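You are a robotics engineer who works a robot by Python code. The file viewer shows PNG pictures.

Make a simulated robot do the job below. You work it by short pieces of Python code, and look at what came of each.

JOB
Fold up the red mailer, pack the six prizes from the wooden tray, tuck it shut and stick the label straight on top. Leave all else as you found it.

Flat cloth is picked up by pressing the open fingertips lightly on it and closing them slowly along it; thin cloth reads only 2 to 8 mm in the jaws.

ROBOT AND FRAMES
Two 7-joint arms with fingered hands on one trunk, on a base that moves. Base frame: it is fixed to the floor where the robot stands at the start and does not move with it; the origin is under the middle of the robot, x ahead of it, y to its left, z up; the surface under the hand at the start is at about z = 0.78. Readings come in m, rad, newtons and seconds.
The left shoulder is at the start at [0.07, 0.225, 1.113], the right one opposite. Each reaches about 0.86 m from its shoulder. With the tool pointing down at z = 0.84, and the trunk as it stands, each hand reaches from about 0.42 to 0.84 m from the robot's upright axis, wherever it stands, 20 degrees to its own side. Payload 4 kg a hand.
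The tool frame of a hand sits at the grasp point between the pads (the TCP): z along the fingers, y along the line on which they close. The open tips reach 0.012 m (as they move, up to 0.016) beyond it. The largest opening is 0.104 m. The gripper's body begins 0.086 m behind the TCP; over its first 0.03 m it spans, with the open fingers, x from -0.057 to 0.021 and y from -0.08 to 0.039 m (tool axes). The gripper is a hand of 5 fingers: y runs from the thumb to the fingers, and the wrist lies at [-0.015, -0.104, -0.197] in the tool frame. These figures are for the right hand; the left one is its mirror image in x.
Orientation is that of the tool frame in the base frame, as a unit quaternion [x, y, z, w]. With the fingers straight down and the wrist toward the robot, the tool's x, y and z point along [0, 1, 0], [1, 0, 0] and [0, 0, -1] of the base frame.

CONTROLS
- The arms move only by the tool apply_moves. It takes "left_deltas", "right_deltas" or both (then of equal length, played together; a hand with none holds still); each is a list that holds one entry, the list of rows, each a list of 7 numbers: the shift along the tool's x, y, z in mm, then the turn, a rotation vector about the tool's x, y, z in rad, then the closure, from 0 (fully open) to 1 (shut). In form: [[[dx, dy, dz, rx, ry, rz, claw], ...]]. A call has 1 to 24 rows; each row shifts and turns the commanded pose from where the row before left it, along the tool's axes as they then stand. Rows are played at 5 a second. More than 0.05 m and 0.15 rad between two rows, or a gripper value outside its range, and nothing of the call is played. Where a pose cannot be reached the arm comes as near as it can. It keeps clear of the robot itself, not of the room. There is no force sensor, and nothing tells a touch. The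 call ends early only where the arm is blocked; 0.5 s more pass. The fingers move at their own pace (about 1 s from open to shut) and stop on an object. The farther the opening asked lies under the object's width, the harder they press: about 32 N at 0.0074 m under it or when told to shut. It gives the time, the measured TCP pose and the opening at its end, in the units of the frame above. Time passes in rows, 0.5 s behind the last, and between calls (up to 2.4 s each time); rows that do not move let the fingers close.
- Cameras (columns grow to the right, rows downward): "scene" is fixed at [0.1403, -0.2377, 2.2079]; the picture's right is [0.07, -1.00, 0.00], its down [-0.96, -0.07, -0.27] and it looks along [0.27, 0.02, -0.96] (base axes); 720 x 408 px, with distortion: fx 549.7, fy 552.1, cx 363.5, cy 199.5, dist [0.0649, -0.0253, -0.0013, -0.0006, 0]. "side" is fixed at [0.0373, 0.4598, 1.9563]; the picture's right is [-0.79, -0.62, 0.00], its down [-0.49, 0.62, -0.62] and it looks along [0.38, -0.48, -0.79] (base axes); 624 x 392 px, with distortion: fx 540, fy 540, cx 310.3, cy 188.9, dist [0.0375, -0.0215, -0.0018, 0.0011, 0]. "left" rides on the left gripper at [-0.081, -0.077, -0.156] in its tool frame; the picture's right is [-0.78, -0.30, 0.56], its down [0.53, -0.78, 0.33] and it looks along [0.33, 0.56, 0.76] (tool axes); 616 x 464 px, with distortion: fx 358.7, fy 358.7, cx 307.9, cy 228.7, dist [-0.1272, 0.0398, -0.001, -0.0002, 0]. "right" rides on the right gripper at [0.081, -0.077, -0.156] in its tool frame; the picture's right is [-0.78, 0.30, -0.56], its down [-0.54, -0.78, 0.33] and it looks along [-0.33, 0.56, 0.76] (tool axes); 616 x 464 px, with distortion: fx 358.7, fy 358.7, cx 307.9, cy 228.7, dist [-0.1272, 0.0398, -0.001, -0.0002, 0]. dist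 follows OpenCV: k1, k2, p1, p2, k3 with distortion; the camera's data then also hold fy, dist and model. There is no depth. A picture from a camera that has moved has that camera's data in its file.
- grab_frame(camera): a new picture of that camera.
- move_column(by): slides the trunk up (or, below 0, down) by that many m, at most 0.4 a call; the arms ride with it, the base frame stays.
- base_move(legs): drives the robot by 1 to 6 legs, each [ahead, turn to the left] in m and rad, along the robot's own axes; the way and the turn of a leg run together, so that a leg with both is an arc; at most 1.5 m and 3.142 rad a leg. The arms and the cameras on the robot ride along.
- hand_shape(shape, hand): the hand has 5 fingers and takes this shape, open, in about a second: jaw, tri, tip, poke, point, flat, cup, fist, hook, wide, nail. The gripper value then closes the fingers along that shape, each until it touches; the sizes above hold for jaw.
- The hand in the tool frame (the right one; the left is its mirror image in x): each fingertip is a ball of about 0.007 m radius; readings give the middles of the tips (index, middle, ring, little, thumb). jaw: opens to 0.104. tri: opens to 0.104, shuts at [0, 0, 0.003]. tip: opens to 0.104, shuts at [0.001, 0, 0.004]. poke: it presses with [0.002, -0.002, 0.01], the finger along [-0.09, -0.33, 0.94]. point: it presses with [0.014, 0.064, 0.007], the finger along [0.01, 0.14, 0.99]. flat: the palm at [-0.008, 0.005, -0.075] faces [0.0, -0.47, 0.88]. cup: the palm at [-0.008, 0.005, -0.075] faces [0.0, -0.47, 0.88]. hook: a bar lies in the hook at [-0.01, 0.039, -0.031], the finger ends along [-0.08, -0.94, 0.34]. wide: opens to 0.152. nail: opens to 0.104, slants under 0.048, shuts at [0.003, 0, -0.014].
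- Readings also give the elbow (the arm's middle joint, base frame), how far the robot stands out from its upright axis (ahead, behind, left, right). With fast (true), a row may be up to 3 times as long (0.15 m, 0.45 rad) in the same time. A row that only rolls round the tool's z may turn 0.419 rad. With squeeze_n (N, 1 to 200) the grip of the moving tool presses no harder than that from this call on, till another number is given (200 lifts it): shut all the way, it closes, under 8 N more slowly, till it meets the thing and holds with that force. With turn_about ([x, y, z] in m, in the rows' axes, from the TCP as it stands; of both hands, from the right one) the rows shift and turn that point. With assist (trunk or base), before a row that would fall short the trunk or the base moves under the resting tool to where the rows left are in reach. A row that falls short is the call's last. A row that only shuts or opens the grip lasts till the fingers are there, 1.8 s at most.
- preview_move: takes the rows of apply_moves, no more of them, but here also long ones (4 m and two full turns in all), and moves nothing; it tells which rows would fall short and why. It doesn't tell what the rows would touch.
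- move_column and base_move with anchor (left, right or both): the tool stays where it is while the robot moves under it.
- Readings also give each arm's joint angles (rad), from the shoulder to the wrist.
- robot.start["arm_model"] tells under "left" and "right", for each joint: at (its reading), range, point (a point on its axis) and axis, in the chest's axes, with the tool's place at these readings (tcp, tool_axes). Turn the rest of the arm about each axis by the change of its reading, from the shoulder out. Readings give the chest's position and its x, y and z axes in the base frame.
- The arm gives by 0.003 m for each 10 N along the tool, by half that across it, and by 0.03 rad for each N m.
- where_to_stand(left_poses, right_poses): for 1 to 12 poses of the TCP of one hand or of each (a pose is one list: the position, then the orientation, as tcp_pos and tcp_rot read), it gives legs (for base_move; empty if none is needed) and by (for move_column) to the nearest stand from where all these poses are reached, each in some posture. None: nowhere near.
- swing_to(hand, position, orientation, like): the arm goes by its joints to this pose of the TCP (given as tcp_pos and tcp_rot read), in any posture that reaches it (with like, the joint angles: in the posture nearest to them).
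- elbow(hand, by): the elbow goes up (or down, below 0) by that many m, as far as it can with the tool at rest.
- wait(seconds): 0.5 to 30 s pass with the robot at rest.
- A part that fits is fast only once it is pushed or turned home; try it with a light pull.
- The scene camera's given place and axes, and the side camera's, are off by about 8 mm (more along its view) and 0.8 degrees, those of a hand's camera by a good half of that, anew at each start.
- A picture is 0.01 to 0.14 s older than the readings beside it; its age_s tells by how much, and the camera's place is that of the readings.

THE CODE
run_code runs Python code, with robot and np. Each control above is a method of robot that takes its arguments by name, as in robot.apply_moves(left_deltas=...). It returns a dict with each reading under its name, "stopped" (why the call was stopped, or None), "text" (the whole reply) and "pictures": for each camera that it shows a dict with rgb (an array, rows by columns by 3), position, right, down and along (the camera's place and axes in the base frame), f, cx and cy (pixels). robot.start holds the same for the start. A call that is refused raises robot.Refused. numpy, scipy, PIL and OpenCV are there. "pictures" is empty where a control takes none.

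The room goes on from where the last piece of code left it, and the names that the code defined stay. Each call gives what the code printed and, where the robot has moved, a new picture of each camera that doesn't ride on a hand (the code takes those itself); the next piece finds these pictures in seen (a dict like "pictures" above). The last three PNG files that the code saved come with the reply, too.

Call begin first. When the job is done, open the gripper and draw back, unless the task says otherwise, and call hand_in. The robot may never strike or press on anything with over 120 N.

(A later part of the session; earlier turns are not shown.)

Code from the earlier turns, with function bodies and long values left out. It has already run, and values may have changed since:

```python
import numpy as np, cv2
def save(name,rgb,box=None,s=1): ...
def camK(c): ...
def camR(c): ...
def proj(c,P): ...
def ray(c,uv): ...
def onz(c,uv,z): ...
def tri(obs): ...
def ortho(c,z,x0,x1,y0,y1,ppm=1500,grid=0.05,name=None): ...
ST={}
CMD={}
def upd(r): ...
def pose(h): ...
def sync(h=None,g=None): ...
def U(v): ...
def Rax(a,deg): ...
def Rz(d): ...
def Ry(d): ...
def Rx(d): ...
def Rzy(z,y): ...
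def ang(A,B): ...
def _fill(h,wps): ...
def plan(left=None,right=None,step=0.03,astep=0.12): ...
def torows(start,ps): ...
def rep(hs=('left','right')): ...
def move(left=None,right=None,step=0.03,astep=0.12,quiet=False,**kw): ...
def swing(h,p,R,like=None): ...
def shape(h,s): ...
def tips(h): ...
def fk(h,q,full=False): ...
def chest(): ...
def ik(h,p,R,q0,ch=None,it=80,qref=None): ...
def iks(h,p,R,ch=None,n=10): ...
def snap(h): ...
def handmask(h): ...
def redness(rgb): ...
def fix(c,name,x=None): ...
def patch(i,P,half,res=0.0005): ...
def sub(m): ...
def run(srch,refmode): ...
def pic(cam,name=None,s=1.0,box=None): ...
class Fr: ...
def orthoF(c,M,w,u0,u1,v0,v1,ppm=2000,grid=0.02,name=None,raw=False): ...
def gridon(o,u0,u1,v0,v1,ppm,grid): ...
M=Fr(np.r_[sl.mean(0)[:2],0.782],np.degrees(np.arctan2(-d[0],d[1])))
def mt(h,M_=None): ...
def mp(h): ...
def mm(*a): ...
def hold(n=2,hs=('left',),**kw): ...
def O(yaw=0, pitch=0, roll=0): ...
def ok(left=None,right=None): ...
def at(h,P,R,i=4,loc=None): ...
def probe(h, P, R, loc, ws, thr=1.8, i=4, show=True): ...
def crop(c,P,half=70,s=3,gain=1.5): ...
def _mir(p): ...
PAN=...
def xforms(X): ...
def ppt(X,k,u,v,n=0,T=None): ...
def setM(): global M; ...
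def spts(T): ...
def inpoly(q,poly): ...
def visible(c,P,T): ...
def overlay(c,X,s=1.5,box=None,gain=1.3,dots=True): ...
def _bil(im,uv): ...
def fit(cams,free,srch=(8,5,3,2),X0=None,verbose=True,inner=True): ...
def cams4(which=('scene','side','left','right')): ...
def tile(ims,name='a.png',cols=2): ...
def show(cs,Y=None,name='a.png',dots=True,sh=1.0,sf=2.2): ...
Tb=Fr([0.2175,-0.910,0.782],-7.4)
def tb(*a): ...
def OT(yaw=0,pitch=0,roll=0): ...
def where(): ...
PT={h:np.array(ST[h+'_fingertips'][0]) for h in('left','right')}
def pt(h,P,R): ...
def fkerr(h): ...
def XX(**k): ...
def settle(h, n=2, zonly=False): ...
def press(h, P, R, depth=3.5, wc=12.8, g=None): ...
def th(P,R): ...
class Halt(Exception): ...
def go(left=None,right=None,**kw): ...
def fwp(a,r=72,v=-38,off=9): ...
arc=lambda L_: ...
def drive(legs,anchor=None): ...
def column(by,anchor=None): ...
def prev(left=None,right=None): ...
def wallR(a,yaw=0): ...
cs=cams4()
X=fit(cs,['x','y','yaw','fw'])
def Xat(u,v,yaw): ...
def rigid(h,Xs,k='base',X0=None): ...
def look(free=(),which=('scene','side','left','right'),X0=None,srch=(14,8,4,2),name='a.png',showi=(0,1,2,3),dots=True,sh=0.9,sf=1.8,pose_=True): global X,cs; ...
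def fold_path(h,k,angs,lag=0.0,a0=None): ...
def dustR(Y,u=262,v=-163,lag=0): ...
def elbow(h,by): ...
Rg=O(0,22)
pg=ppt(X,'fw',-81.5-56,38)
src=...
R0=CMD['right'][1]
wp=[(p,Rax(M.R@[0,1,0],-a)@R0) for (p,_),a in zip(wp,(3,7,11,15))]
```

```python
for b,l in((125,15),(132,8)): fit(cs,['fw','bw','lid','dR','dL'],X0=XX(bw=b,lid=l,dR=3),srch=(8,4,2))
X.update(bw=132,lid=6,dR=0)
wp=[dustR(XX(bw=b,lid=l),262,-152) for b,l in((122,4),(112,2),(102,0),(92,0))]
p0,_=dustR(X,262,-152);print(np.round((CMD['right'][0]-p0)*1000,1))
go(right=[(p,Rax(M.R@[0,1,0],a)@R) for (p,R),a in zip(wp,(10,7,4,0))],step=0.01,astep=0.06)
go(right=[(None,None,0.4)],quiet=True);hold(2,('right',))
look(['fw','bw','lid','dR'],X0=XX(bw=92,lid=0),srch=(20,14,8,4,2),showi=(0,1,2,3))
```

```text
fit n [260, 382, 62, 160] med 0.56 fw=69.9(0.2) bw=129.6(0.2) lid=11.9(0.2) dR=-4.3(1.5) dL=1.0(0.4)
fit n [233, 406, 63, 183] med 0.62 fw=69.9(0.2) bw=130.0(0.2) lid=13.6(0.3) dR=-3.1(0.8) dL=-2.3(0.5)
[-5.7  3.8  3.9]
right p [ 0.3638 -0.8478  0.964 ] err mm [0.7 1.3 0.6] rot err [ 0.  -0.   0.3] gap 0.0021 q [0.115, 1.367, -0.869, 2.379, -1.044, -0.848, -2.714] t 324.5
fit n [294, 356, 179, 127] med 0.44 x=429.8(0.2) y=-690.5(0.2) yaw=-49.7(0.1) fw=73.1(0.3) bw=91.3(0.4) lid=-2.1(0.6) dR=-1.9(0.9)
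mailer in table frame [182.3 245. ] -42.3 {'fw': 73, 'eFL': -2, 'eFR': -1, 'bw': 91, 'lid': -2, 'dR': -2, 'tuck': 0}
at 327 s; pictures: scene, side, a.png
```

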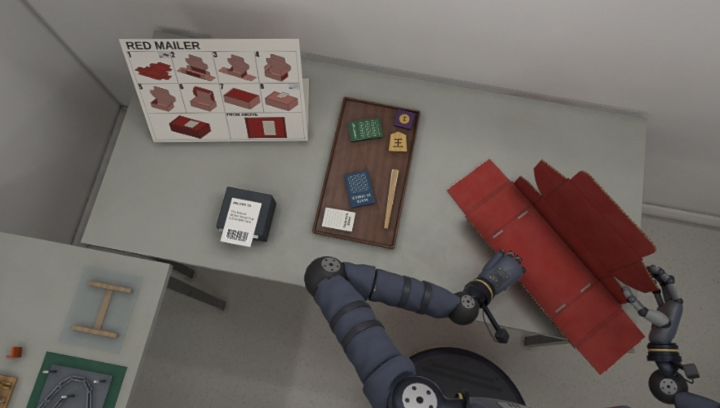

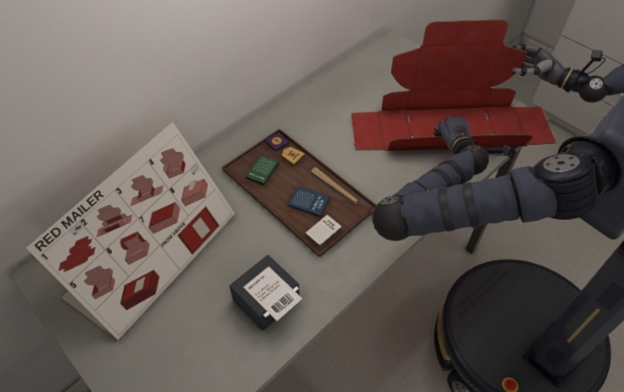

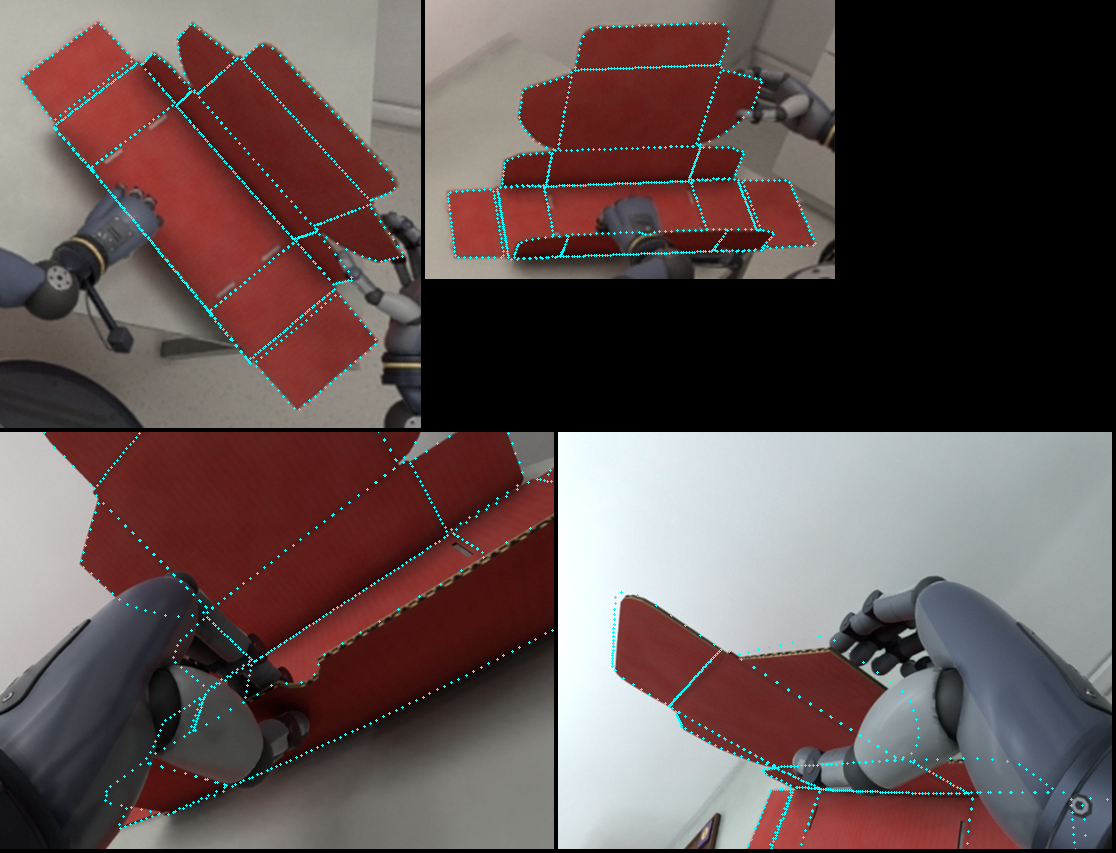

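```python
R=CMD['right'][1]
go(right=[(CMD['right'][0]-R[:,2]*0.08,R),(tb(120,-200,230),R)],quiet=True)
swing('right',tb(120,-170,220),OT(20,10),like=[0.7,1.3,-1.0,2.0,0.9,-1.2,0.6])
go(left=[(CMD['left'][0]+[0,0,0.003],None)],quiet=True)
look(['fw','bw','lid','dR','dL'],showi=None)
Xs=[Xat(185,250,-32),Xat(188,254,-22),Xat(190,258,-12),Xat(190,262,-3.5)]
wp=rigid('left',Xs);print(prev(left=wp))
```

```text
right p [ 0.3152 -1.0939  1.0014] err mm [ 0.6  0.1 -0.6] rot err [-0.  -0.   0.1] gap 0.0616 q [1.007, 1.794, -0.984, 1.868, 2.002, -0.796, -0.429] t 335.1
fit n [298, 364, 188, 84] med 0.40 x=434.0(0.2) y=-691.8(0.2) yaw=-48.6(0.1) fw=72.3(0.3) bw=90.0(0.3) lid=-1.7(0.4) dR=-1.8(0.7) dL=0.5(0.7)
mailer in table frame [186.6 244.3] -41.2 {'fw': 72, 'eFL': -2, 'eFR': -1, 'bw': 90, 'lid': -2, 'dR': -2, 'tuck': 0, 'dL': 1}
every row is in reach
left fingertips at the last pose, as now bent (base frame): [[0.352, -0.635, 0.836], [0.356, -0.619, 0.836], [0.36, -0.604, 0.838], [0.358, -0.588, 0.85], [0.343, -0.63, 0.829]]
at 336 s; pictures: scene, side
```

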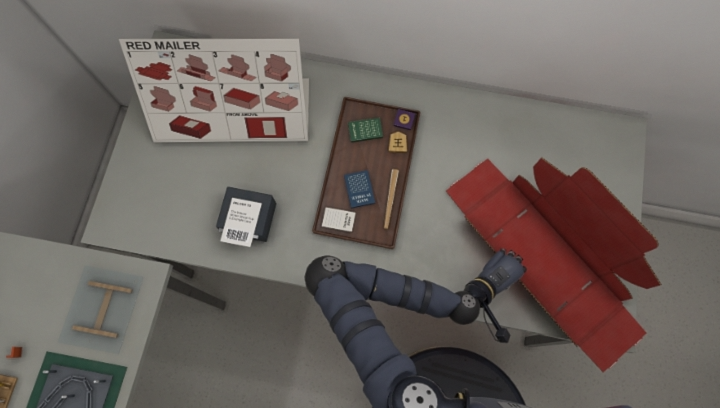

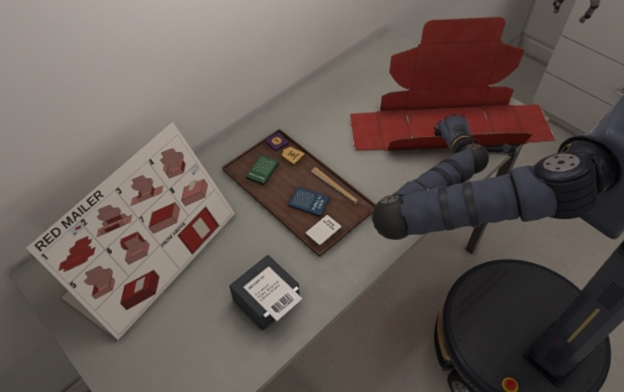

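```python
go(left=wp,step=0.008,astep=0.04)
look(['fw'],X0=Xs[-1],srch=(25,14,8,4,2),showi=None)
go(left=[(None,None,0.45)],quiet=True)
R=CMD['left'][1]
go(left=[(CMD['left'][0]-R[:,2]*0.05+[0,0,0.02],R),(mm(-120,170,170),O(-25,15))],right=[(mm(-110,-260,170),O(30,10))],quiet=True)
look(['fw','bw','lid','dR','dL','tuck'],X0=XX(fw=82))
```

```text
left p [ 0.3554 -0.6318  0.8397] err mm [-0.2 -0.1  0.3] rot err [ 0.2  0.2 -0.1] gap 0.0 q [0.759, 0.288, -1.62, 2.215, -0.45, -1.948, 1.48] t 339.7
fit n [267, 374, 193, 97] med 0.58 x=441.1(0.2) y=-673.7(0.2) yaw=-10.0(0.0) fw=70.2(0.2)
mailer in table frame [191.3 263.1] -2.6 {'fw': 70, 'eFL': -2, 'eFR': -1, 'bw': 90, 'lid': -2, 'dR': -2, 'tuck': 0, 'dL': 1}
left hand would fall short: row 2 (row 2: joint 4 at its end (1 is at the shoulder); short by 0.117 m and 0.401 rad; the last pose is in reach with the trunk moved by 0.15 m; with assist the robot looks for a place from which the rows are in reach)
left fingertips at the last pose, as now bent (base frame): [[0.379, -0.51, 0.957], [0.389, -0.496, 0.958], [0.397, -0.483, 0.961], [0.405, -0.47, 0.974], [0.325, -0.465, 0.94]]
right fingertips at the last pose, as now bent (base frame): [[0.321, -0.892, 0.955], [0.327, -0.908, 0.955], [0.333, -0.923, 0.959], [0.337, -0.937, 0.971], [0.252, -0.924, 0.942]]
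Traceback (most recent call last):
  File "code57", line 6, in <module>
    go(left=[(CMD['left'][0]-R[:,2]*0.05+[0,0,0.02],R),(mm(-120,170,170),O(-25,15))],right=[(mm(-110,-260,170),O(30,10))],quiet=True)
    ~~^^^^^^^^^^^^^^^^^^^^^^^^^^^^^^^^^^^^^^^^^^^^^^^^^^^^^^^^^^^^^^^^^^^^^^^^^^^^^^^^^^^^^^^^^^^^^^^^^^^^^^^^^^^^^^^^^^^^^^^^^^^^^^^
Halt: preview
at 341 s; pictures: scene, side
```

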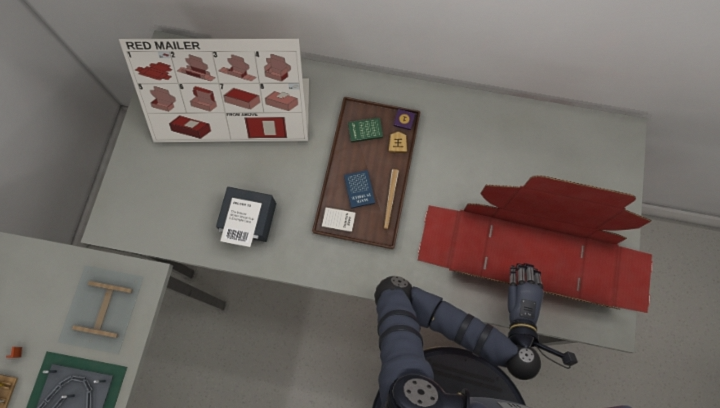

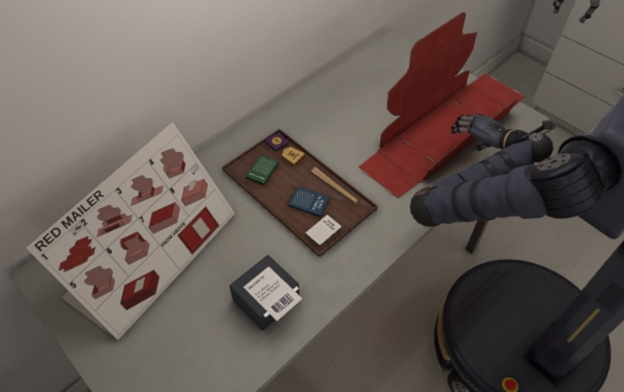

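```python
column(0.09)
drive([[-0.05,0]])
go(left=[(mm(-110,200,170),O(-25,10))],right=[(mm(-110,-230,170),O(25,10))])
look(['fw','bw','lid','dR','dL','tuck'],X0=XX(fw=82))
```

```text
column None [-0.0448, -0.5463, 1.2264]
base None [-0.0976, -0.5368, -0.19] [-361.  329.  444.] -3.5
left p [ 0.3682 -0.4578  0.9521] err mm [ 0.9 -0.1  0.1] rot err [-0.   0.1  0.1] gap 0.0569 q [0.944, 1.159, -1.283, 2.402, 0.538, -1.016, 0.991] t 346.7
right p [ 0.2929 -0.8814  0.9498] err mm [-0.  -0.2 -2.2] rot err [-0.2  0.4  0.1] gap 0.0616 q [0.792, 1.459, -1.127, 2.293, 0.817, -0.656, 0.656] t 346.7
fit n [254, 303, 245, 258] med 0.37 x=437.8(0.2) y=-673.8(0.2) yaw=-9.4(0.0) fw=78.3(0.2) bw=89.1(0.4) lid=-1.8(0.6) dR=0.8(0.6) dL=1.4(0.7) tuck=1.5(0.7)
mailer in table frame [188.  262.6] -2.0 {'fw': 78, 'eFL': -2, 'eFR': -1, 'bw': 89, 'lid': -2, 'dR': 1, 'tuck': 1, 'dL': 1}
at 347 s; pictures: scene, side, a.png
```

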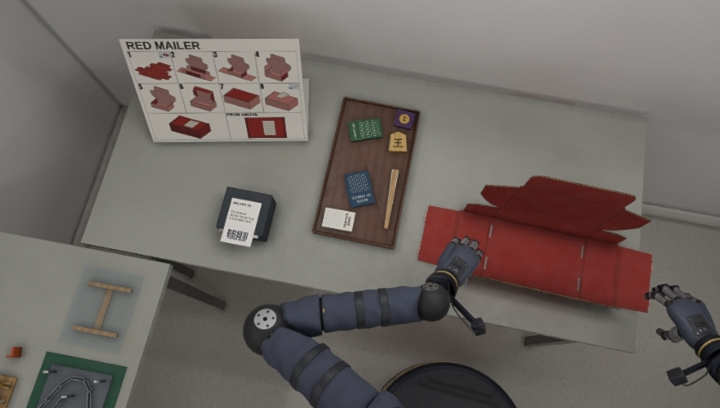

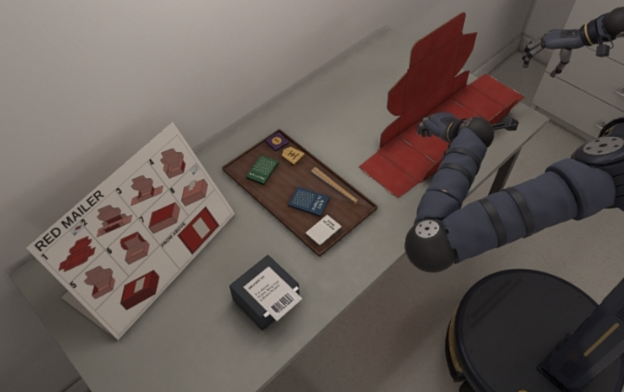

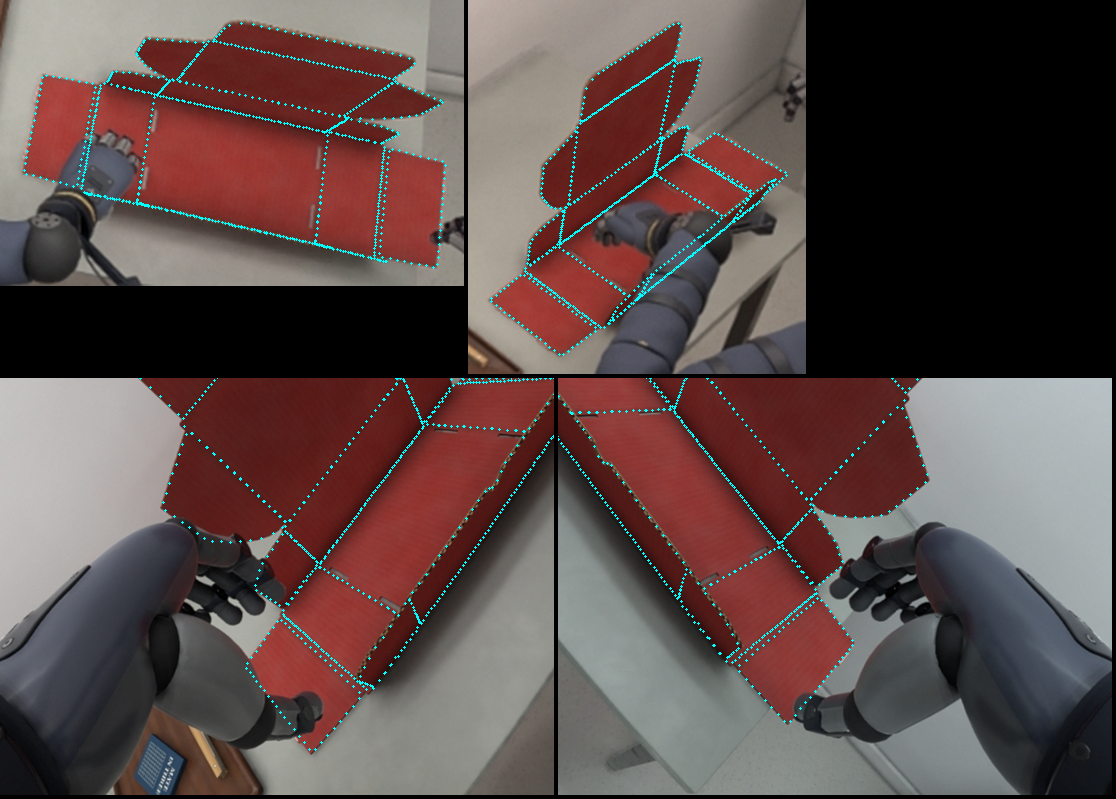

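```python
c=pic('left');p,R=pose('left');CAMT=R.T@(c['position']-p);DT=R.T@ray(c,(455,175))
best=None
for yw in range(-110,-20,3):
    for pi in range(20,80,3):
        for ro in range(-40,41,10):
            d=OT(yw,pi,ro)@DT;e=np.linalg.norm(d-Tb.R@U([0.15,-1,0.0]))+abs(ro)*0.001
            if best is None or e<best[0]: best=(e,yw,pi,ro)
print(best);RLv=OT(*best[1:]);d=RLv@DT
C0=tb(120,20,480);camp=C0-d*0.34;pl=camp-RLv@CAMT;print(Tb.inv(pl))
print([(np.round(o[0],2),round(o[1],2)) for o in iks('left',pl,RLv)])
HV=[OT(10,0),OT(50,0),OT(95,0),OT(-30,0),OT(10,0,-45),OT(10,20,40)]
for R in HV: print([(np.round(o[0],2),round(o[1],2)) for o in iks('right',C0-R@[0,-0.03,-0.09],R,n=4)][:1])
```

```text
(np.float64(0.026306799647941387), -77, 59, 0)
[0.1792 0.2079 0.4714]
[(array([ 1.68,  0.63, -1.59,  1.76,  0.59,  0.16,  1.09]), np.float64(0.75)), (array([ 0.98,  0.29, -0.6 ,  1.76,  1.51, -0.72, -0.38]), np.float64(0.69)), (array([ 1.76,  0.62, -1.7 ,  1.76, -2.23, -0.21, -2.33]), np.float64(0.64))]
[(array([ 1.76,  1.14, -1.33,  1.94,  1.44, -1.38,  0.58]), np.float64(0.58))]
[(array([ 1.6 ,  1.1 , -1.15,  1.76,  1.83, -1.38, -0.23]), np.float64(0.63))]
[(array([ 1.91,  0.99, -1.62,  1.52, -0.81,  1.54,  2.04]), np.float64(0.47))]
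[(array([ 2.02,  1.04, -1.65,  1.98,  1.27, -1.64,  1.35]), np.float64(0.37))]
[(array([ 1.99,  1.01, -1.65,  2.07,  0.92, -1.66,  0.44]), np.float64(0.35))]
[(array([ 0.91,  1.15, -0.49,  1.94,  1.71, -0.92,  0.5 ]), np.float64(0.57))]
at 347 s; pictures: none, as the robot has not moved
```

```python
def swingbest(h,p,R):
    q,e,m,_=ik(h,p,R,ST[h+'_joint angles'])
    if e>0.002 or m<0.1: q=iks(h,p,R)[0][0]
    return swing(h,p,R,like=q)
go(left=[(tb(130,480,330),OT(-40,25))],right=[(tb(120,-60,330),OT(20,10))],quiet=True)
go(left=[(tb(150,400,470),OT(-65,45)),(pl,RLv)],quiet=True)
hold(3);BG=pic('left')
HULL={}
def hv():
    hold(2,('right',));c=pic('left');return (c,)+pose('right')
HV=[OT(10,0),OT(50,0),OT(-30,0),OT(10,0,-45),OT(10,20,40)]
for R in HV:
    go(right=[(C0-R@[0,-0.03,-0.09],R,0.0)],quiet=True,step=0.04,astep=0.14)
    for s_,gs in(('jaw',(0,0.5,1.0)),('point',(0,))):
        upd(robot.hand_shape(shape=s_,hand='right'));CMD['right'][2]=0
        for g in gs:
            move(right=[(None,None,g)],quiet=True);HULL.setdefault((s_,g),[]).append(hv())
ims=[np.clip(v[0]['rgb'][0:380,290:616]*1.3,0,255).astype(np.uint8) for k in (('jaw',0.5),('point',0)) for v in HULL[k]]
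tile(ims,cols=5)
```

```text
at 415 s; pictures: scene, side, a.png
```

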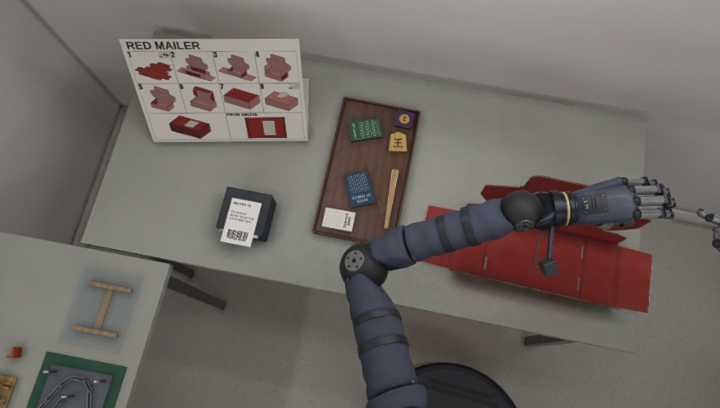

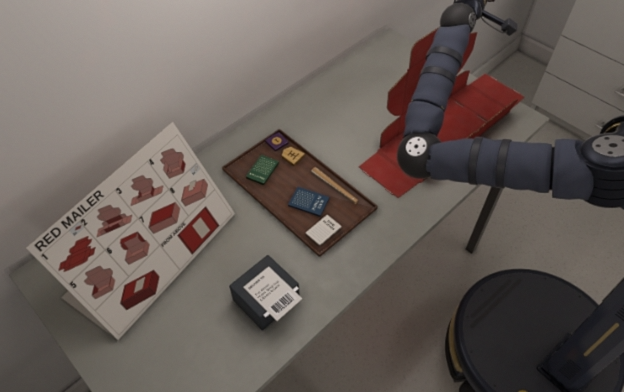

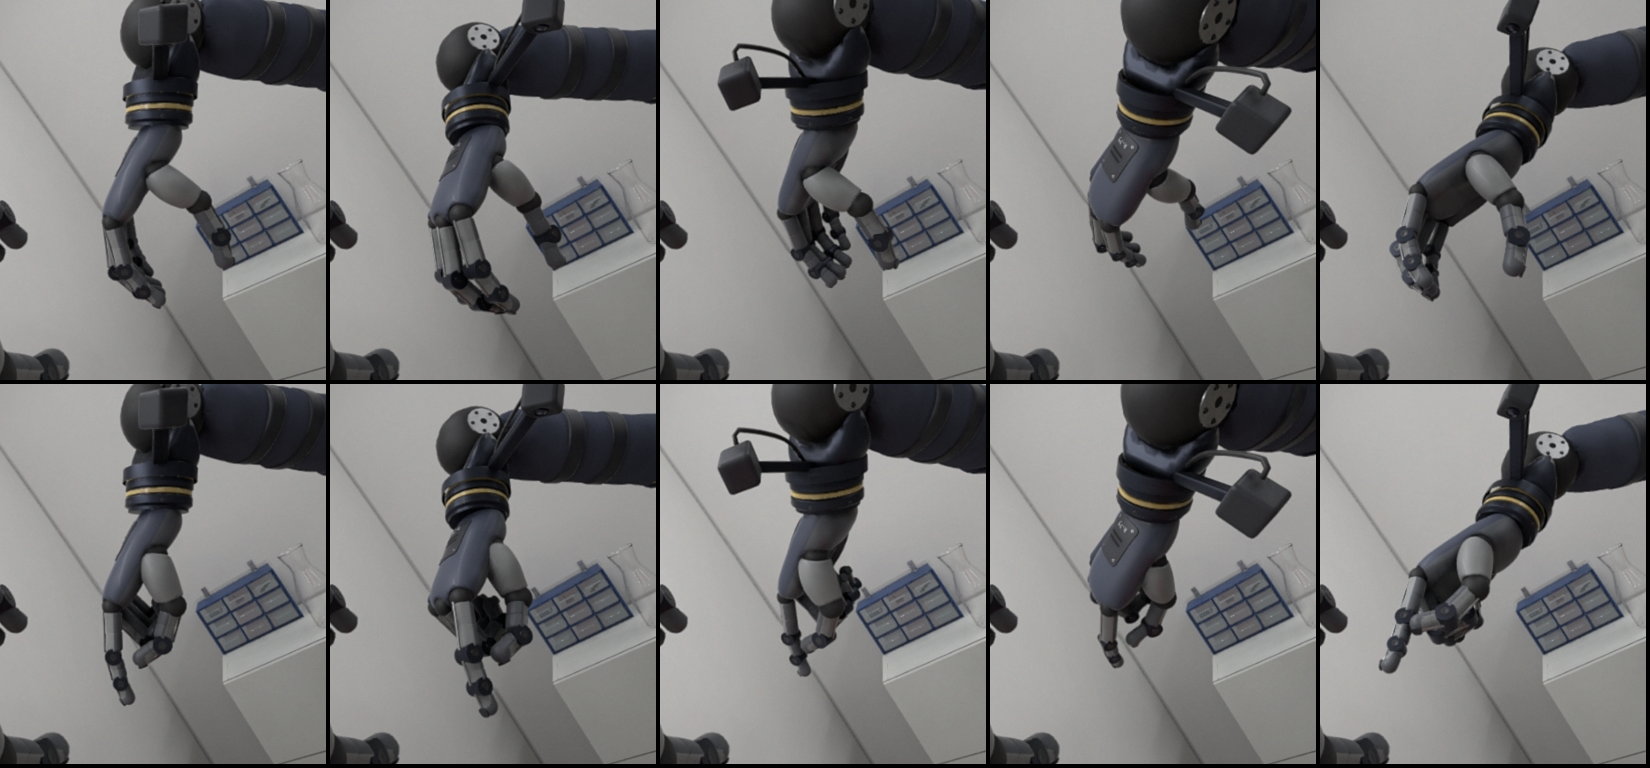

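```python
def toolview(v,ppm=2600,x=0.004):
    c,p,R=v;y0,y1,z0,z1=-0.11,0.09,-0.17,0.02
    ys=y1-np.arange(int((y1-y0)*ppm))/ppm;zs=z0+np.arange(int((z1-z0)*ppm))/ppm
    Z,Y=np.meshgrid(zs,ys,indexing='ij');uv=proj(c,p+np.stack([np.full_like(Y,x),Y,Z],-1)@R.T).astype(np.float32)
    o=np.clip(cv2.remap(c['rgb'],uv[...,0],uv[...,1],cv2.INTER_CUBIC)*1.6,0,255).astype(np.uint8)
    return gridon(o,-z1,-z0,y0,y1,ppm,0.02)
for k in HULL:
    c,p,R=HULL[k][0];
print(R.T@(c['position']-p))
tile([toolview(HULL[k][0]) for k in HULL],cols=2)
```

```text
[ 0.3401 -0.0295 -0.0965]
at 415 s; pictures: a.png
```

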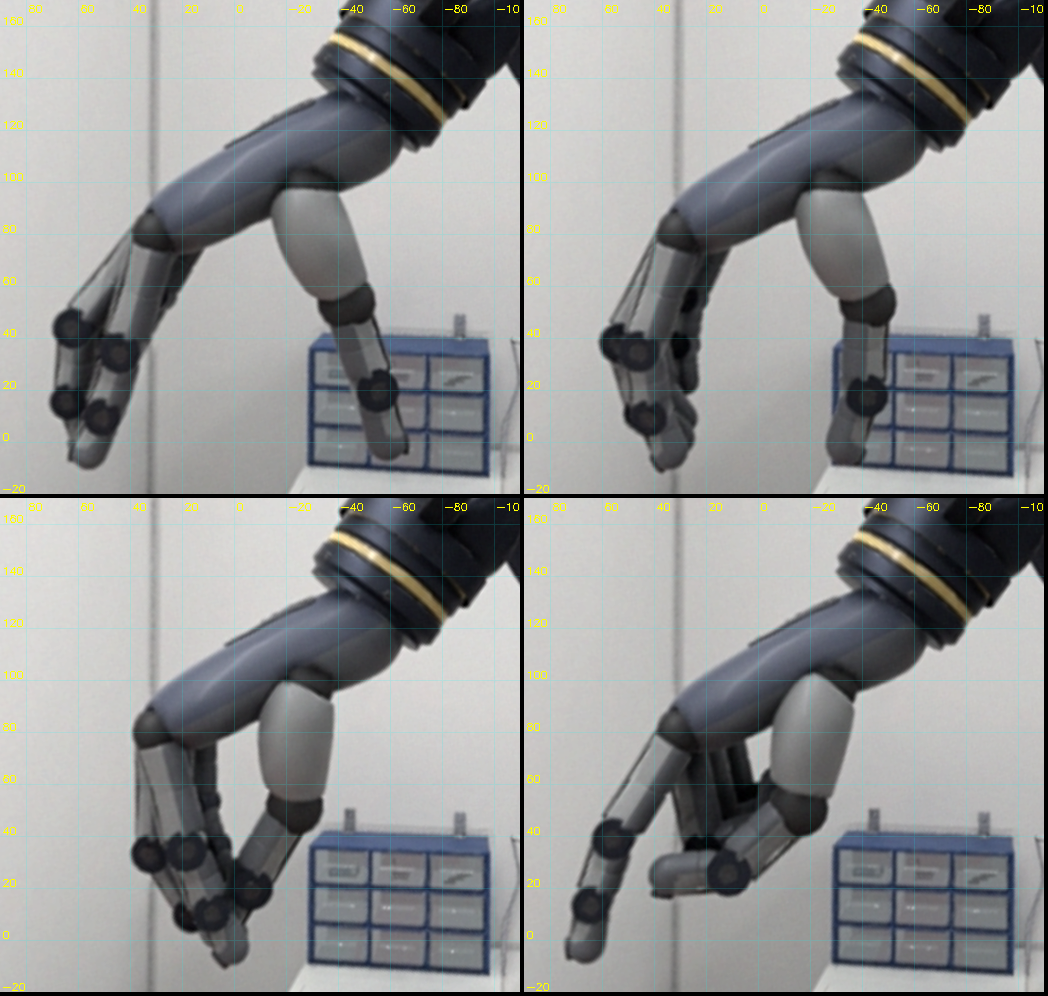

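```python
src=r'''
_J={'idx':[[(8,32,-81),(7,44,-34),(6,51,-10),(6,57,3)],[(8,32,-81),(7,46,-34),(6,43,-10),(6,33,3)],[(8,32,-81),(7,19,-34),(6,9,-10),(6,6,3)]],
'mid':[[(-11,35,-83),(-11,65,-43),(-11,67,-15),(-11,59,4)],[(-11,35,-83),(-11,55,-38),(-11,49,-10),(-11,33,4)],[(-11,35,-83),(-11,35,-31),(-11,19,-8),(-11,7,4)]],
'rng':[[(-29,30,-82),(-29,55,-42),(-28,61,-17),(-28,60,0)],[(-29,30,-82),(-29,47,-38),(-28,43,-13),(-28,34,0)],[(-29,30,-82),(-29,26,-35),(-28,15,-12),(-27,8,0)]],
'lit':[[(-45,20,-84),(-45,41,-54),(-44,50,-34),(-43,57,-19)],[(-45,20,-84),(-45,31,-48),(-44,33,-28),(-43,33,-12)],[(-45,20,-84),(-45,12,-48),(-44,10,-28),(-42,10,-12)]],
'thb':[[(8,-28,-97),(5,-43,-54),(2,-55,-19),(0,-60,2)],[(8,-28,-97),(5,-41,-53),(2,-41,-17),(0,-34,3)],[(8,-24,-95),(5,-24,-50),(2,-7,-19),(0,-7,3)]]}
_CURL={'mid':[(-11,35,-83),(-10,26,-33),(-10,-1,-33),(-9,-8,-51)],'rng':[(-29,30,-82),(-27,21,-36),(-26,-4,-38),(-25,-10,-56)],'lit':[(-45,20,-84),(-42,14,-46),(-40,-6,-45),(-38,-10,-61)]}
def _cap(a,b,ra,rb,name,out):
    a,b=np.array(a,float),np.array(b,float);n=max(2,int(np.linalg.norm(b-a)/(0.7*min(ra,rb)))+1)
    for t in np.linspace(0,1,n): out.append((name,a+(b-a)*t,ra+(rb-ra)*t))
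_HC={}
def handmodel(h,sh,g):
    key=(h,sh,round(g,2))
    if key in _HC: return _HC[key]
    J={}
    for k,v in _J.items():
        v=np.array(v,float);J[k]=v[0]+(v[1]-v[0])*g*2 if g<0.5 else v[1]+(v[2]-v[1])*(g*2-1)
    if sh in('tri','tip','nail','point','poke'):
        for k in(('rng','lit') if sh=='tri' else ('mid','rng','lit')): J[k]=np.array(_CURL[k],float)
    if sh=='point':
        J['idx']=np.array([(8,32,-81),(11,57,-39),(13,65,-14),(14,65,-1)],float);J['thb']=np.array([(8,-22,-95),(12,-16,-50),(16,12,-26),(19,34,-26)],float)
    out=[]
    for k,v in J.items():
        if k=='thb':
            m=(v[0]+v[1])/2;_cap(v[0],m,13,16,'thenar',out);_cap(m,v[1],16,11,'thenar',out);_cap(v[1],v[2],10,8.5,'thb1',out);_cap(v[2],v[3],8.5,7.5,'thbT',out)
        else: _cap(v[0],v[1],9.5,8,k+'1',out);_cap(v[1],v[2],8,7.5,k+'2',out);_cap(v[2],v[3],7.5,7,k+'T',out)
    for x,x2,y0 in((8,-2,30),(-11,-12,33),(-29,-20,28),(-45,-30,18)): _cap((x,y0,-83),(x2,-47,-115),11,17,'palm',out)
    _cap((-15,-62,-140),(-15,-104,-197),32,37,'wrist',out);_cap((20,-78,-160),(70,-82,-163),8,8,'cam',out);out.append(('cam',np.array([86,-83,-165.]),22))
    N=np.array([o[0] for o in out]);P=np.array([o[1] for o in out])/1000;r=np.array([o[2] for o in out])/1000
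    if h=='left': P[:,0]*=-1
    _HC[key]=(N,P,r);return _HC[key]
def _pd(q,poly):
    poly=np.array(poly,float);d=np.full(len(q),1e9)
    for i in range(len(poly)):
        a,b=poly[i],poly[i-1];t=np.clip(((q-a)@(b-a))/((b-a)@(b-a)),0,1);d=np.minimum(d,np.linalg.norm(q-a-t[:,None]*(b-a),axis=1))
    d[inpoly(q,poly)]=0;return d
def spheres(h,p,R,g=0,sh=None):
    N,P,r=handmodel(h,sh or ST[h+'_shape'],g);return N,p+P@R.T,r
def clear(h,p,R,g=0,Y=None,sh=None,thr=6,other=None,skip=()):
    N,P,r=spheres(h,p,R,g,sh);T=xforms(Y or X);res=[]
    for k in PAN:
        q=(P-T[k][:3,3])@T[k][:3,:3]*1000;d=np.hypot(_pd(q[:,:2],PAN[k][3]),q[:,2])-r*1000-1.4
        for n in set(N[d<thr]):
            if (n,k) not in skip and n not in skip and k not in skip: res.append((round(float(d[N==n].min())),str(n),k))
    q=Tb.inv(P);on=(q[:,0]>-r)&(q[:,1]>-r);d=(q[:,2]-r+0.0005)*1000
    for n in set(N[on&(d<thr)]): res.append((round(float(d[(N==n)&on].min())),str(n),'table'))
    if other is not None:
        N2,P2,r2=other;D=(np.linalg.norm(P[:,None]-P2[None],axis=2)-r[:,None]-r2[None])*1000;i,j=np.unravel_index(D.argmin(),D.shape)
        if D[i,j]<25: res.append((round(float(D[i,j])),str(N[i]),'other:'+str(N2[j])))
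    return ' '.join('%s/%s:%d'%(n,k,d) for d,n,k in sorted(res)[:7])
def cur(h): return spheres(h,CMD[h][0],CMD[h][1],CMD[h][2])
SG={'left':1,'right':-1};KK={'left':'L','right':'R'};OTH={'left':'right','right':'left'}
def OI(h,yaw,pitch=0,roll=0):
    # yaw>0 turns the hand inward (toward the other hand's side)
    s=-SG[h];return O(s*yaw,pitch,s*roll)
'''
open('lib13.py','w').write(src);exec(src)
ims=[]
for k in(('jaw',0.5),('point',0)):
    for v in HULL[k][1:4]:
        c,p,R=v;N,P,r=spheres('right',p,R,k[1],k[0]);im=np.clip(c['rgb']*1.3,0,255).astype(np.uint8).copy()
        for a,b in zip(P,r):
            uv=proj(c,a);cv2.circle(im,(int(uv[0]),int(uv[1])),int(b*358/((a-c['position'])@c['along'])),(0,255,0),1)
        ims.append(im[0:340,330:580])
tile(ims,cols=6)
Y0=XX(fw=88,eFL=0,eFR=0,bw=89,lid=-2,dL=0,dR=0,tuck=0)
def earwp(h,fb,a,yaw,pitch,r=62,ht=55,roll=0,Y=None,off=8.5):
    k='e'+fb+KK[h];Y=dict(Y or X);Y[k]=a;u=(82+ht) if fb=='B' else -(81.5+ht)
    P=ppt(Y,k,u,SG[h]*(123+r),-off);R=OI(h,yaw,pitch,roll);return at(h,P,R,loc=PT[h]),R,Y
for a,yw,pi in((-15,125,45),(0,125,45),(30,115,45),(60,100,45),(90,75,45),(110,60,45),(130,50,45)):
    p,R,Y=earwp('right','B',a,yw,pi,Y=Y0);print('B',a,clear('right',p,R,0,Y,'point'))
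for a,yw,pi in((-15,30,40),(0,30,40),(30,45,40),(60,65,40),(90,85,40),(110,95,35),(130,95,30)):
    p,R,Y=earwp('right','F',a,yw,pi,Y=Y0);print('F',a,clear('right',p,R,0,Y,'point'))
```

```text
B -15 idxT/eBR:-1 idx2/eBR:3
B 0 idxT/eBR:-1 idx2/eBR:5
B 30 idxT/eBR:-1
B 60 idxT/eBR:-1
B 90 idxT/eBR:-1
B 110 idxT/eBR:-1
B 130 idxT/eBR:-1
F -15 idxT/eFR:-1 idx2/eFR:3
F 0 idxT/eFR:-1 idx2/eFR:5
F 30 idxT/eFR:-1 idx2/eFR:6
F 60 idxT/eFR:-2
F 90 idxT/eFR:-2
F 110 idxT/eFR:-2 idx2/eFR:6
F 130 idxT/eFR:-1 idx2/eFR:4
at 415 s; pictures: a.png
```

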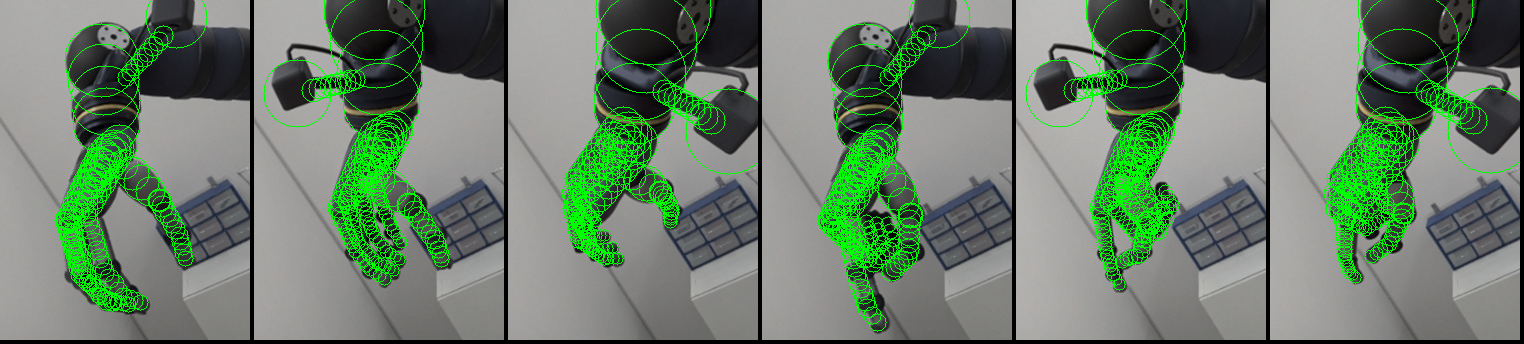

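```python
go(right=[(tb(100,-80,400),OT(15,10)),(mm(-130,-200,200),O(15,10))],left=[(tb(130,420,470),OT(-60,40)),(tb(110,480,330),OT(-40,20)),(mm(-60,200,190),O(-40,0))],quiet=True)
shape('right','jaw')
look(['fw','bw','lid','dR','dL'],showi=None)
print(clear('left',mm(10,85,12),O(-70,0),0.5))
press('left',(10,85),O(-70,0),depth=9,g=0.5)
pg=ppt(X,'fw',-81.5-60,-28);Rg=O(0,90-X['fw']+5)
go(right=[(pg-Rg[:,2]*0.07,Rg,0.5),(pg,Rg,0.5)],step=0.02,quiet=True);go(right=[(None,None,1.0)],quiet=True);hold(2,('right',))
look(['fw'],showi=None)
angs=[90,100,110,120,128,136];wp=fold_path('right','fw',angs,0.45)
for a,(p,R) in zip(angs,wp): print(a,clear('right',p,R,1,XX(fw=a),other=cur('left'),thr=3))
print(prev(right=wp))
```

```text
right jaw [[0.0059, 0.0572, 0.0027], [-0.0109, 0.0484, 0.0038], [-0.0274, 0.0539, 0.0018], [-0.0435, 0.0453, -0.0142], [0.0021, -0.0521, 0.0036]] 0.0923
fit n [224, 324, 248, 272] med 0.43 x=437.4(0.2) y=-673.4(0.2) yaw=-9.4(0.1) fw=78.4(0.2) bw=89.3(0.3) lid=-2.1(0.5) dR=0.7(0.6) dL=1.4(0.6)
mailer in table frame [187.6 263. ] -2.0 {'fw': 78, 'eFL': -2, 'eFR': -1, 'bw': 89, 'lid': -2, 'dR': 1, 'tuck': 1, 'dL': 1}
midT/base:-2 idxT/base:-1 thbT/base:-1 midT/table:2 rngT/base:2 thbT/table:2 idxT/table:3
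press left [-0.6 -0.2 -0.6] [12.3 84.2 13.6] [ 9.4 10.1 13.9 25.6  9.7]
fit n [236, 277, 106, 175] med 0.47 x=436.9(0.2) y=-672.5(0.3) yaw=-9.5(0.1) fw=77.1(0.2)
mailer in table frame [187.  263.8] -2.1 {'fw': 77, 'eFL': -2, 'eFR': -1, 'bw': 89, 'lid': -2, 'dR': 1, 'tuck': 1, 'dL': 1}
90 thbT/fw:-5 thb1/fw:-2 idx2/fw:0 idxT/fw:0 litT/fw:0 midT/fw:1 rngT/fw:2
100 thbT/fw:-5 litT/fw:-1 thb1/fw:-1 idx2/fw:0 idxT/fw:0 midT/fw:1 lit2/fw:2
110 thbT/fw:-5 litT/fw:-2 idx2/fw:-1 idxT/fw:-1 lit2/fw:1 rngT/fw:1 thb1/fw:1
120 thbT/fw:-6 litT/fw:-4 idx2/fw:-3 idxT/fw:-2 lit2/fw:1 rngT/fw:1 midT/fw:2
128 thbT/fw:-6 litT/fw:-5 idx2/fw:-4 idxT/fw:-3 lit2/fw:1 rng2/fw:1 rngT/fw:1
136 litT/fw:-6 thbT/fw:-6 idx2/fw:-5 idxT/fw:-4 rng2/fw:0 rngT/fw:0 lit2/fw:1
every row is in reach
right fingertips at the last pose, as now bent (base frame): [[0.398, -0.689, 0.817], [0.396, -0.705, 0.817], [0.395, -0.722, 0.821], [0.395, -0.739, 0.832], [0.386, -0.693, 0.821]]
at 435 s; pictures: scene, side
```

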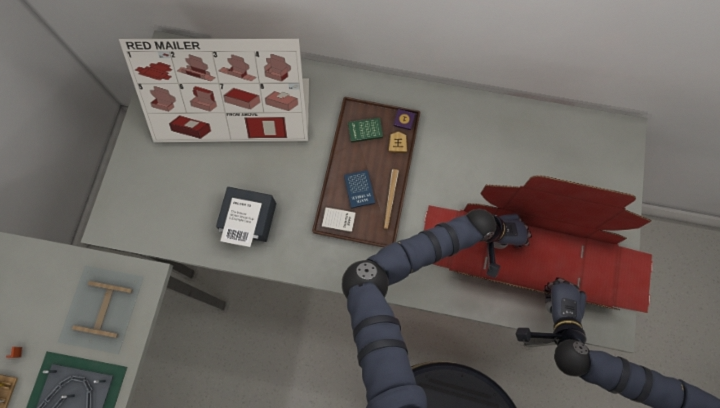

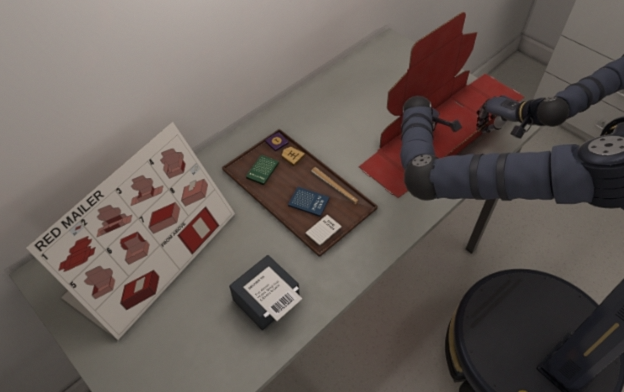

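```python
print(clear('left',*CMD['left'],Y=XX(fw=132),thr=8,skip=('base',)))
wp=fold_path('right','fw',[87,97,107,115,122],0.25)
go(right=wp,step=0.008,astep=0.06,quiet=True)
look(['fw'],X0=XX(fw=118),showi=None)
a=X['fw'];go(right=fold_path('right','fw',[(a+133)/2,133],0.4),step=0.006,astep=0.06,quiet=True)
look(['fw'],X0=XX(fw=131),showi=None)
upd(robot.wait(seconds=4))
go(right=fold_path('right','fw',[120,110,100,92],0.2),step=0.008,astep=0.06,quiet=True)
go(right=[(None,None,0.4)],quiet=True)
go(right=[(CMD['right'][0]+[0,0,0.07],None),(mm(-90,-200,170),O(25,10))],quiet=True)
look(['fw','bw','lid'],X0=XX(fw=94),showi=(2,3))
```

```text
midT/table:-6 thbT/table:-6 idxT/table:-5 rngT/table:-2 thbT/sL:1 idx2/table:7 mid2/table:7
fit n [253, 248, 120, 132] med 0.45 x=436.4(0.1) y=-672.2(0.3) yaw=-9.4(0.0) fw=119.3(0.2)
mailer in table frame [186.5 264. ] -2.0 {'fw': 119, 'eFL': -2, 'eFR': -1, 'bw': 89, 'lid': -2, 'dR': 1, 'tuck': 1, 'dL': 1}
fit n [299, 257, 119, 131] med 0.45 x=436.0(0.1) y=-671.9(0.3) yaw=-9.4(0.1) fw=131.0(0.3)
mailer in table frame [186.  264.2] -2.0 {'fw': 131, 'eFL': -2, 'eFR': -1, 'bw': 89, 'lid': -2, 'dR': 1, 'tuck': 1, 'dL': 1}
fit n [297, 278, 105, 229] med 0.39 x=437.1(0.2) y=-672.7(0.2) yaw=-9.3(0.0) fw=97.1(0.2) bw=88.9(0.3) lid=-1.7(0.4)
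mailer in table frame [187.3 263.6] -1.9 {'fw': 97, 'eFL': -2, 'eFR': -1, 'bw': 89, 'lid': -2, 'dR': 1, 'tuck': 1, 'dL': 1}
at 450 s; pictures: scene, side, a.png
```

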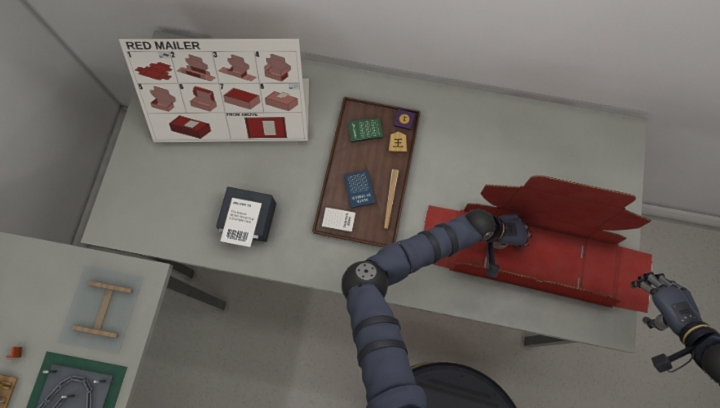

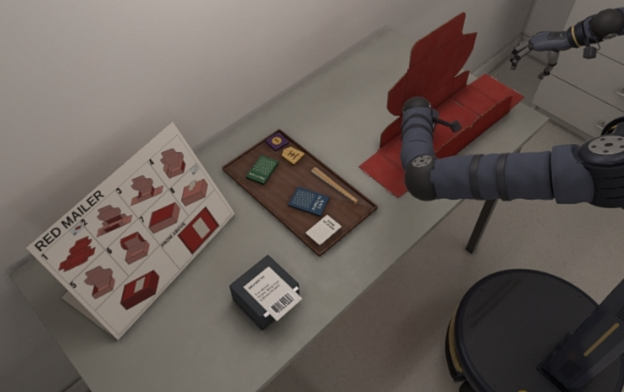

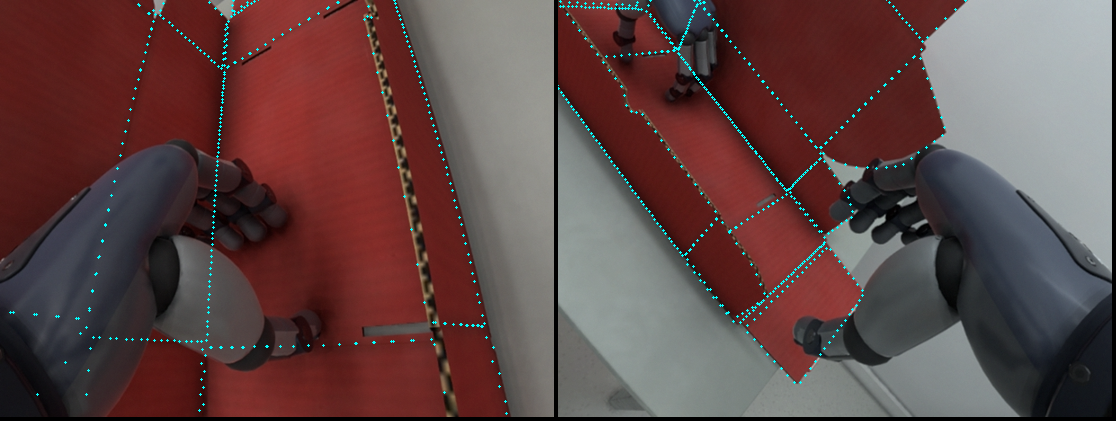

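```python
go(left=[(mm(5,85,60),None),(mm(-10,70,130),O(-40,0),0.45),(mm(-85,45,130),O(0,6),0.45)],quiet=True)
src=r'''
def grab_front(h,v=35,r=58,ang=87,down=3.0,pitch=6):
    Rg=O(0,pitch);pg=ppt(X,'fw',-81.5-r,SG[h]*v)
    go(**{h:[(pg+[0,0,0.065],Rg,0.5)]},quiet=True);e=settle(h)
    go(**{h:[(pg-e,Rg,0.5)]},step=0.015,quiet=True)
    go(**{h:[(None,None,1.0)]},squeeze_n=30,quiet=True);hold(2,(h,))
    go(**{h:[(CMD[h][0]-[0,0,down/1000],None)]*2},quiet=True)
    d=ppt(XX(fw=ang),'fw',-81.5-r,0)-ppt(X,'fw',-81.5-r,0)
    go(**{h:[(CMD[h][0]+d,None)]*2},step=0.004);X['fw']=ang
def OS(h,yaw,pitch,spin=0): return OI(h,yaw,pitch)@Rz(-SG[h]*spin+1e-9)
def earwp(h,fb,a,yaw,pitch,spin=0,r=62,ht=55,Y=None,off=8.5):
    k='e'+fb+KK[h];Y=dict(Y or X);Y[k]=a;u=(82+ht) if fb=='B' else -(81.5+ht)
    P=ppt(Y,k,u,SG[h]*(123+r),-off);R=OS(h,yaw,pitch,spin);return at(h,P,R,loc=PT[h]),R,Y
'''
open('lib14.py','w').write(src);exec(src)
look(['fw','bw','lid'],showi=None)
grab_front('left')
look(['fw','bw','lid'],showi=None)
shape('right','point')
PT={'right':np.array([0.014,0.064,-0.001]),'left':np.array([-0.014,0.064,-0.001])}
cp,cR=chest();ch=(cp+cR@[0.05,0,-0.04],cR)
BP=[(-20,105,62,60,68),(0,105,62,60,68),(30,100,58,50,66),(60,92,52,35,63),(90,72,47,15,62),(110,58,45,5,62),(132,48,45,0,62)]
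q=ST['right_joint angles']
for a,yw,pi,sp,r in BP:
    p,R,Y=earwp('right','B',a,yw,pi,sp,r,55);q,e,m,_=ik('right',p,R,q,ch);print(a,clear('right',p,R,0,Y,'point',other=cur('left')),np.round(q,2),round(e,4),round(m,2))
```

```text
fit n [350, 230, 192, 246] med 0.35 x=437.2(0.2) y=-673.3(0.2) yaw=-9.5(0.0) fw=97.1(0.2) bw=88.7(0.3) lid=-1.5(0.4)
mailer in table frame [187.4 263. ] -2.1 {'fw': 97, 'eFL': -2, 'eFR': -1, 'bw': 89, 'lid': -1, 'dR': 1, 'tuck': 1, 'dL': 1}
left p [ 0.3588 -0.6218  0.8416] err mm [2.7 0.7 0.9] rot err [ 0.  -0.  -0.1] gap 0.0 q [0.929, 0.368, -1.576, 1.944, 0.176, -1.592, 1.595] t 461.3
fit n [307, 254, 173, 232] med 0.36 x=438.2(0.2) y=-664.4(0.2) yaw=-3.7(0.0) fw=89.3(0.2) bw=87.1(0.3) lid=-1.1(0.4)
mailer in table frame [187.2 272. ] 3.7 {'fw': 89, 'eFL': -2, 'eFR': -1, 'bw': 87, 'lid': -1, 'dR': 1, 'tuck': 1, 'dL': 1}
right point [[0.0146, 0.0639, 0.0004], [-0.0096, -0.0068, -0.0552], [-0.0254, -0.0104, -0.0562], [-0.0372, -0.0102, -0.062], [0.0188, 0.0332, -0.0272]] 0.0
-20 lit2/table:-4 litT/table:-4 idx2/eBR:0 idxT/eBR:0 lit1/table:4 rng2/table:5 rngT/table:5 [ 0.81  0.39 -0.23  0.34  1.88 -1.65 -1.1 ] 0.0399 0.31
0 lit2/iR:-4 litT/iR:-4 lit2/table:-3 litT/table:-3 idxT/eBR:1 rng2/iR:2 rngT/iR:2 [ 0.78  0.38 -0.03  0.34  1.7  -1.71 -1.11] 0.0256 0.29
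30 lit2/iR:-3 litT/iR:-3 idxT/eBR:0 lit2/table:1 litT/table:1 rng2/iR:4 rngT/iR:4 [ 0.73  0.39 -0.07  0.39  1.77 -1.71 -1.29] 0.0004 0.3
60 idxT/eBR:0 [ 0.52  0.43 -0.11  0.77  1.9  -1.59 -1.36] 0.0001 0.42
90 idxT/eBR:0 [ 0.27  0.38  0.01  1.18  1.83 -1.37 -1.45] 0.0001 0.63
110 idxT/eBR:-1 [ 0.14  0.33  0.05  1.4   1.74 -1.19 -1.46] 0.0 0.73
132 idxT/eBR:-1 [ 0.06  0.28  0.03  1.53  1.67 -1.02 -1.45] 0.0 0.68
at 463 s; pictures: scene, side
```

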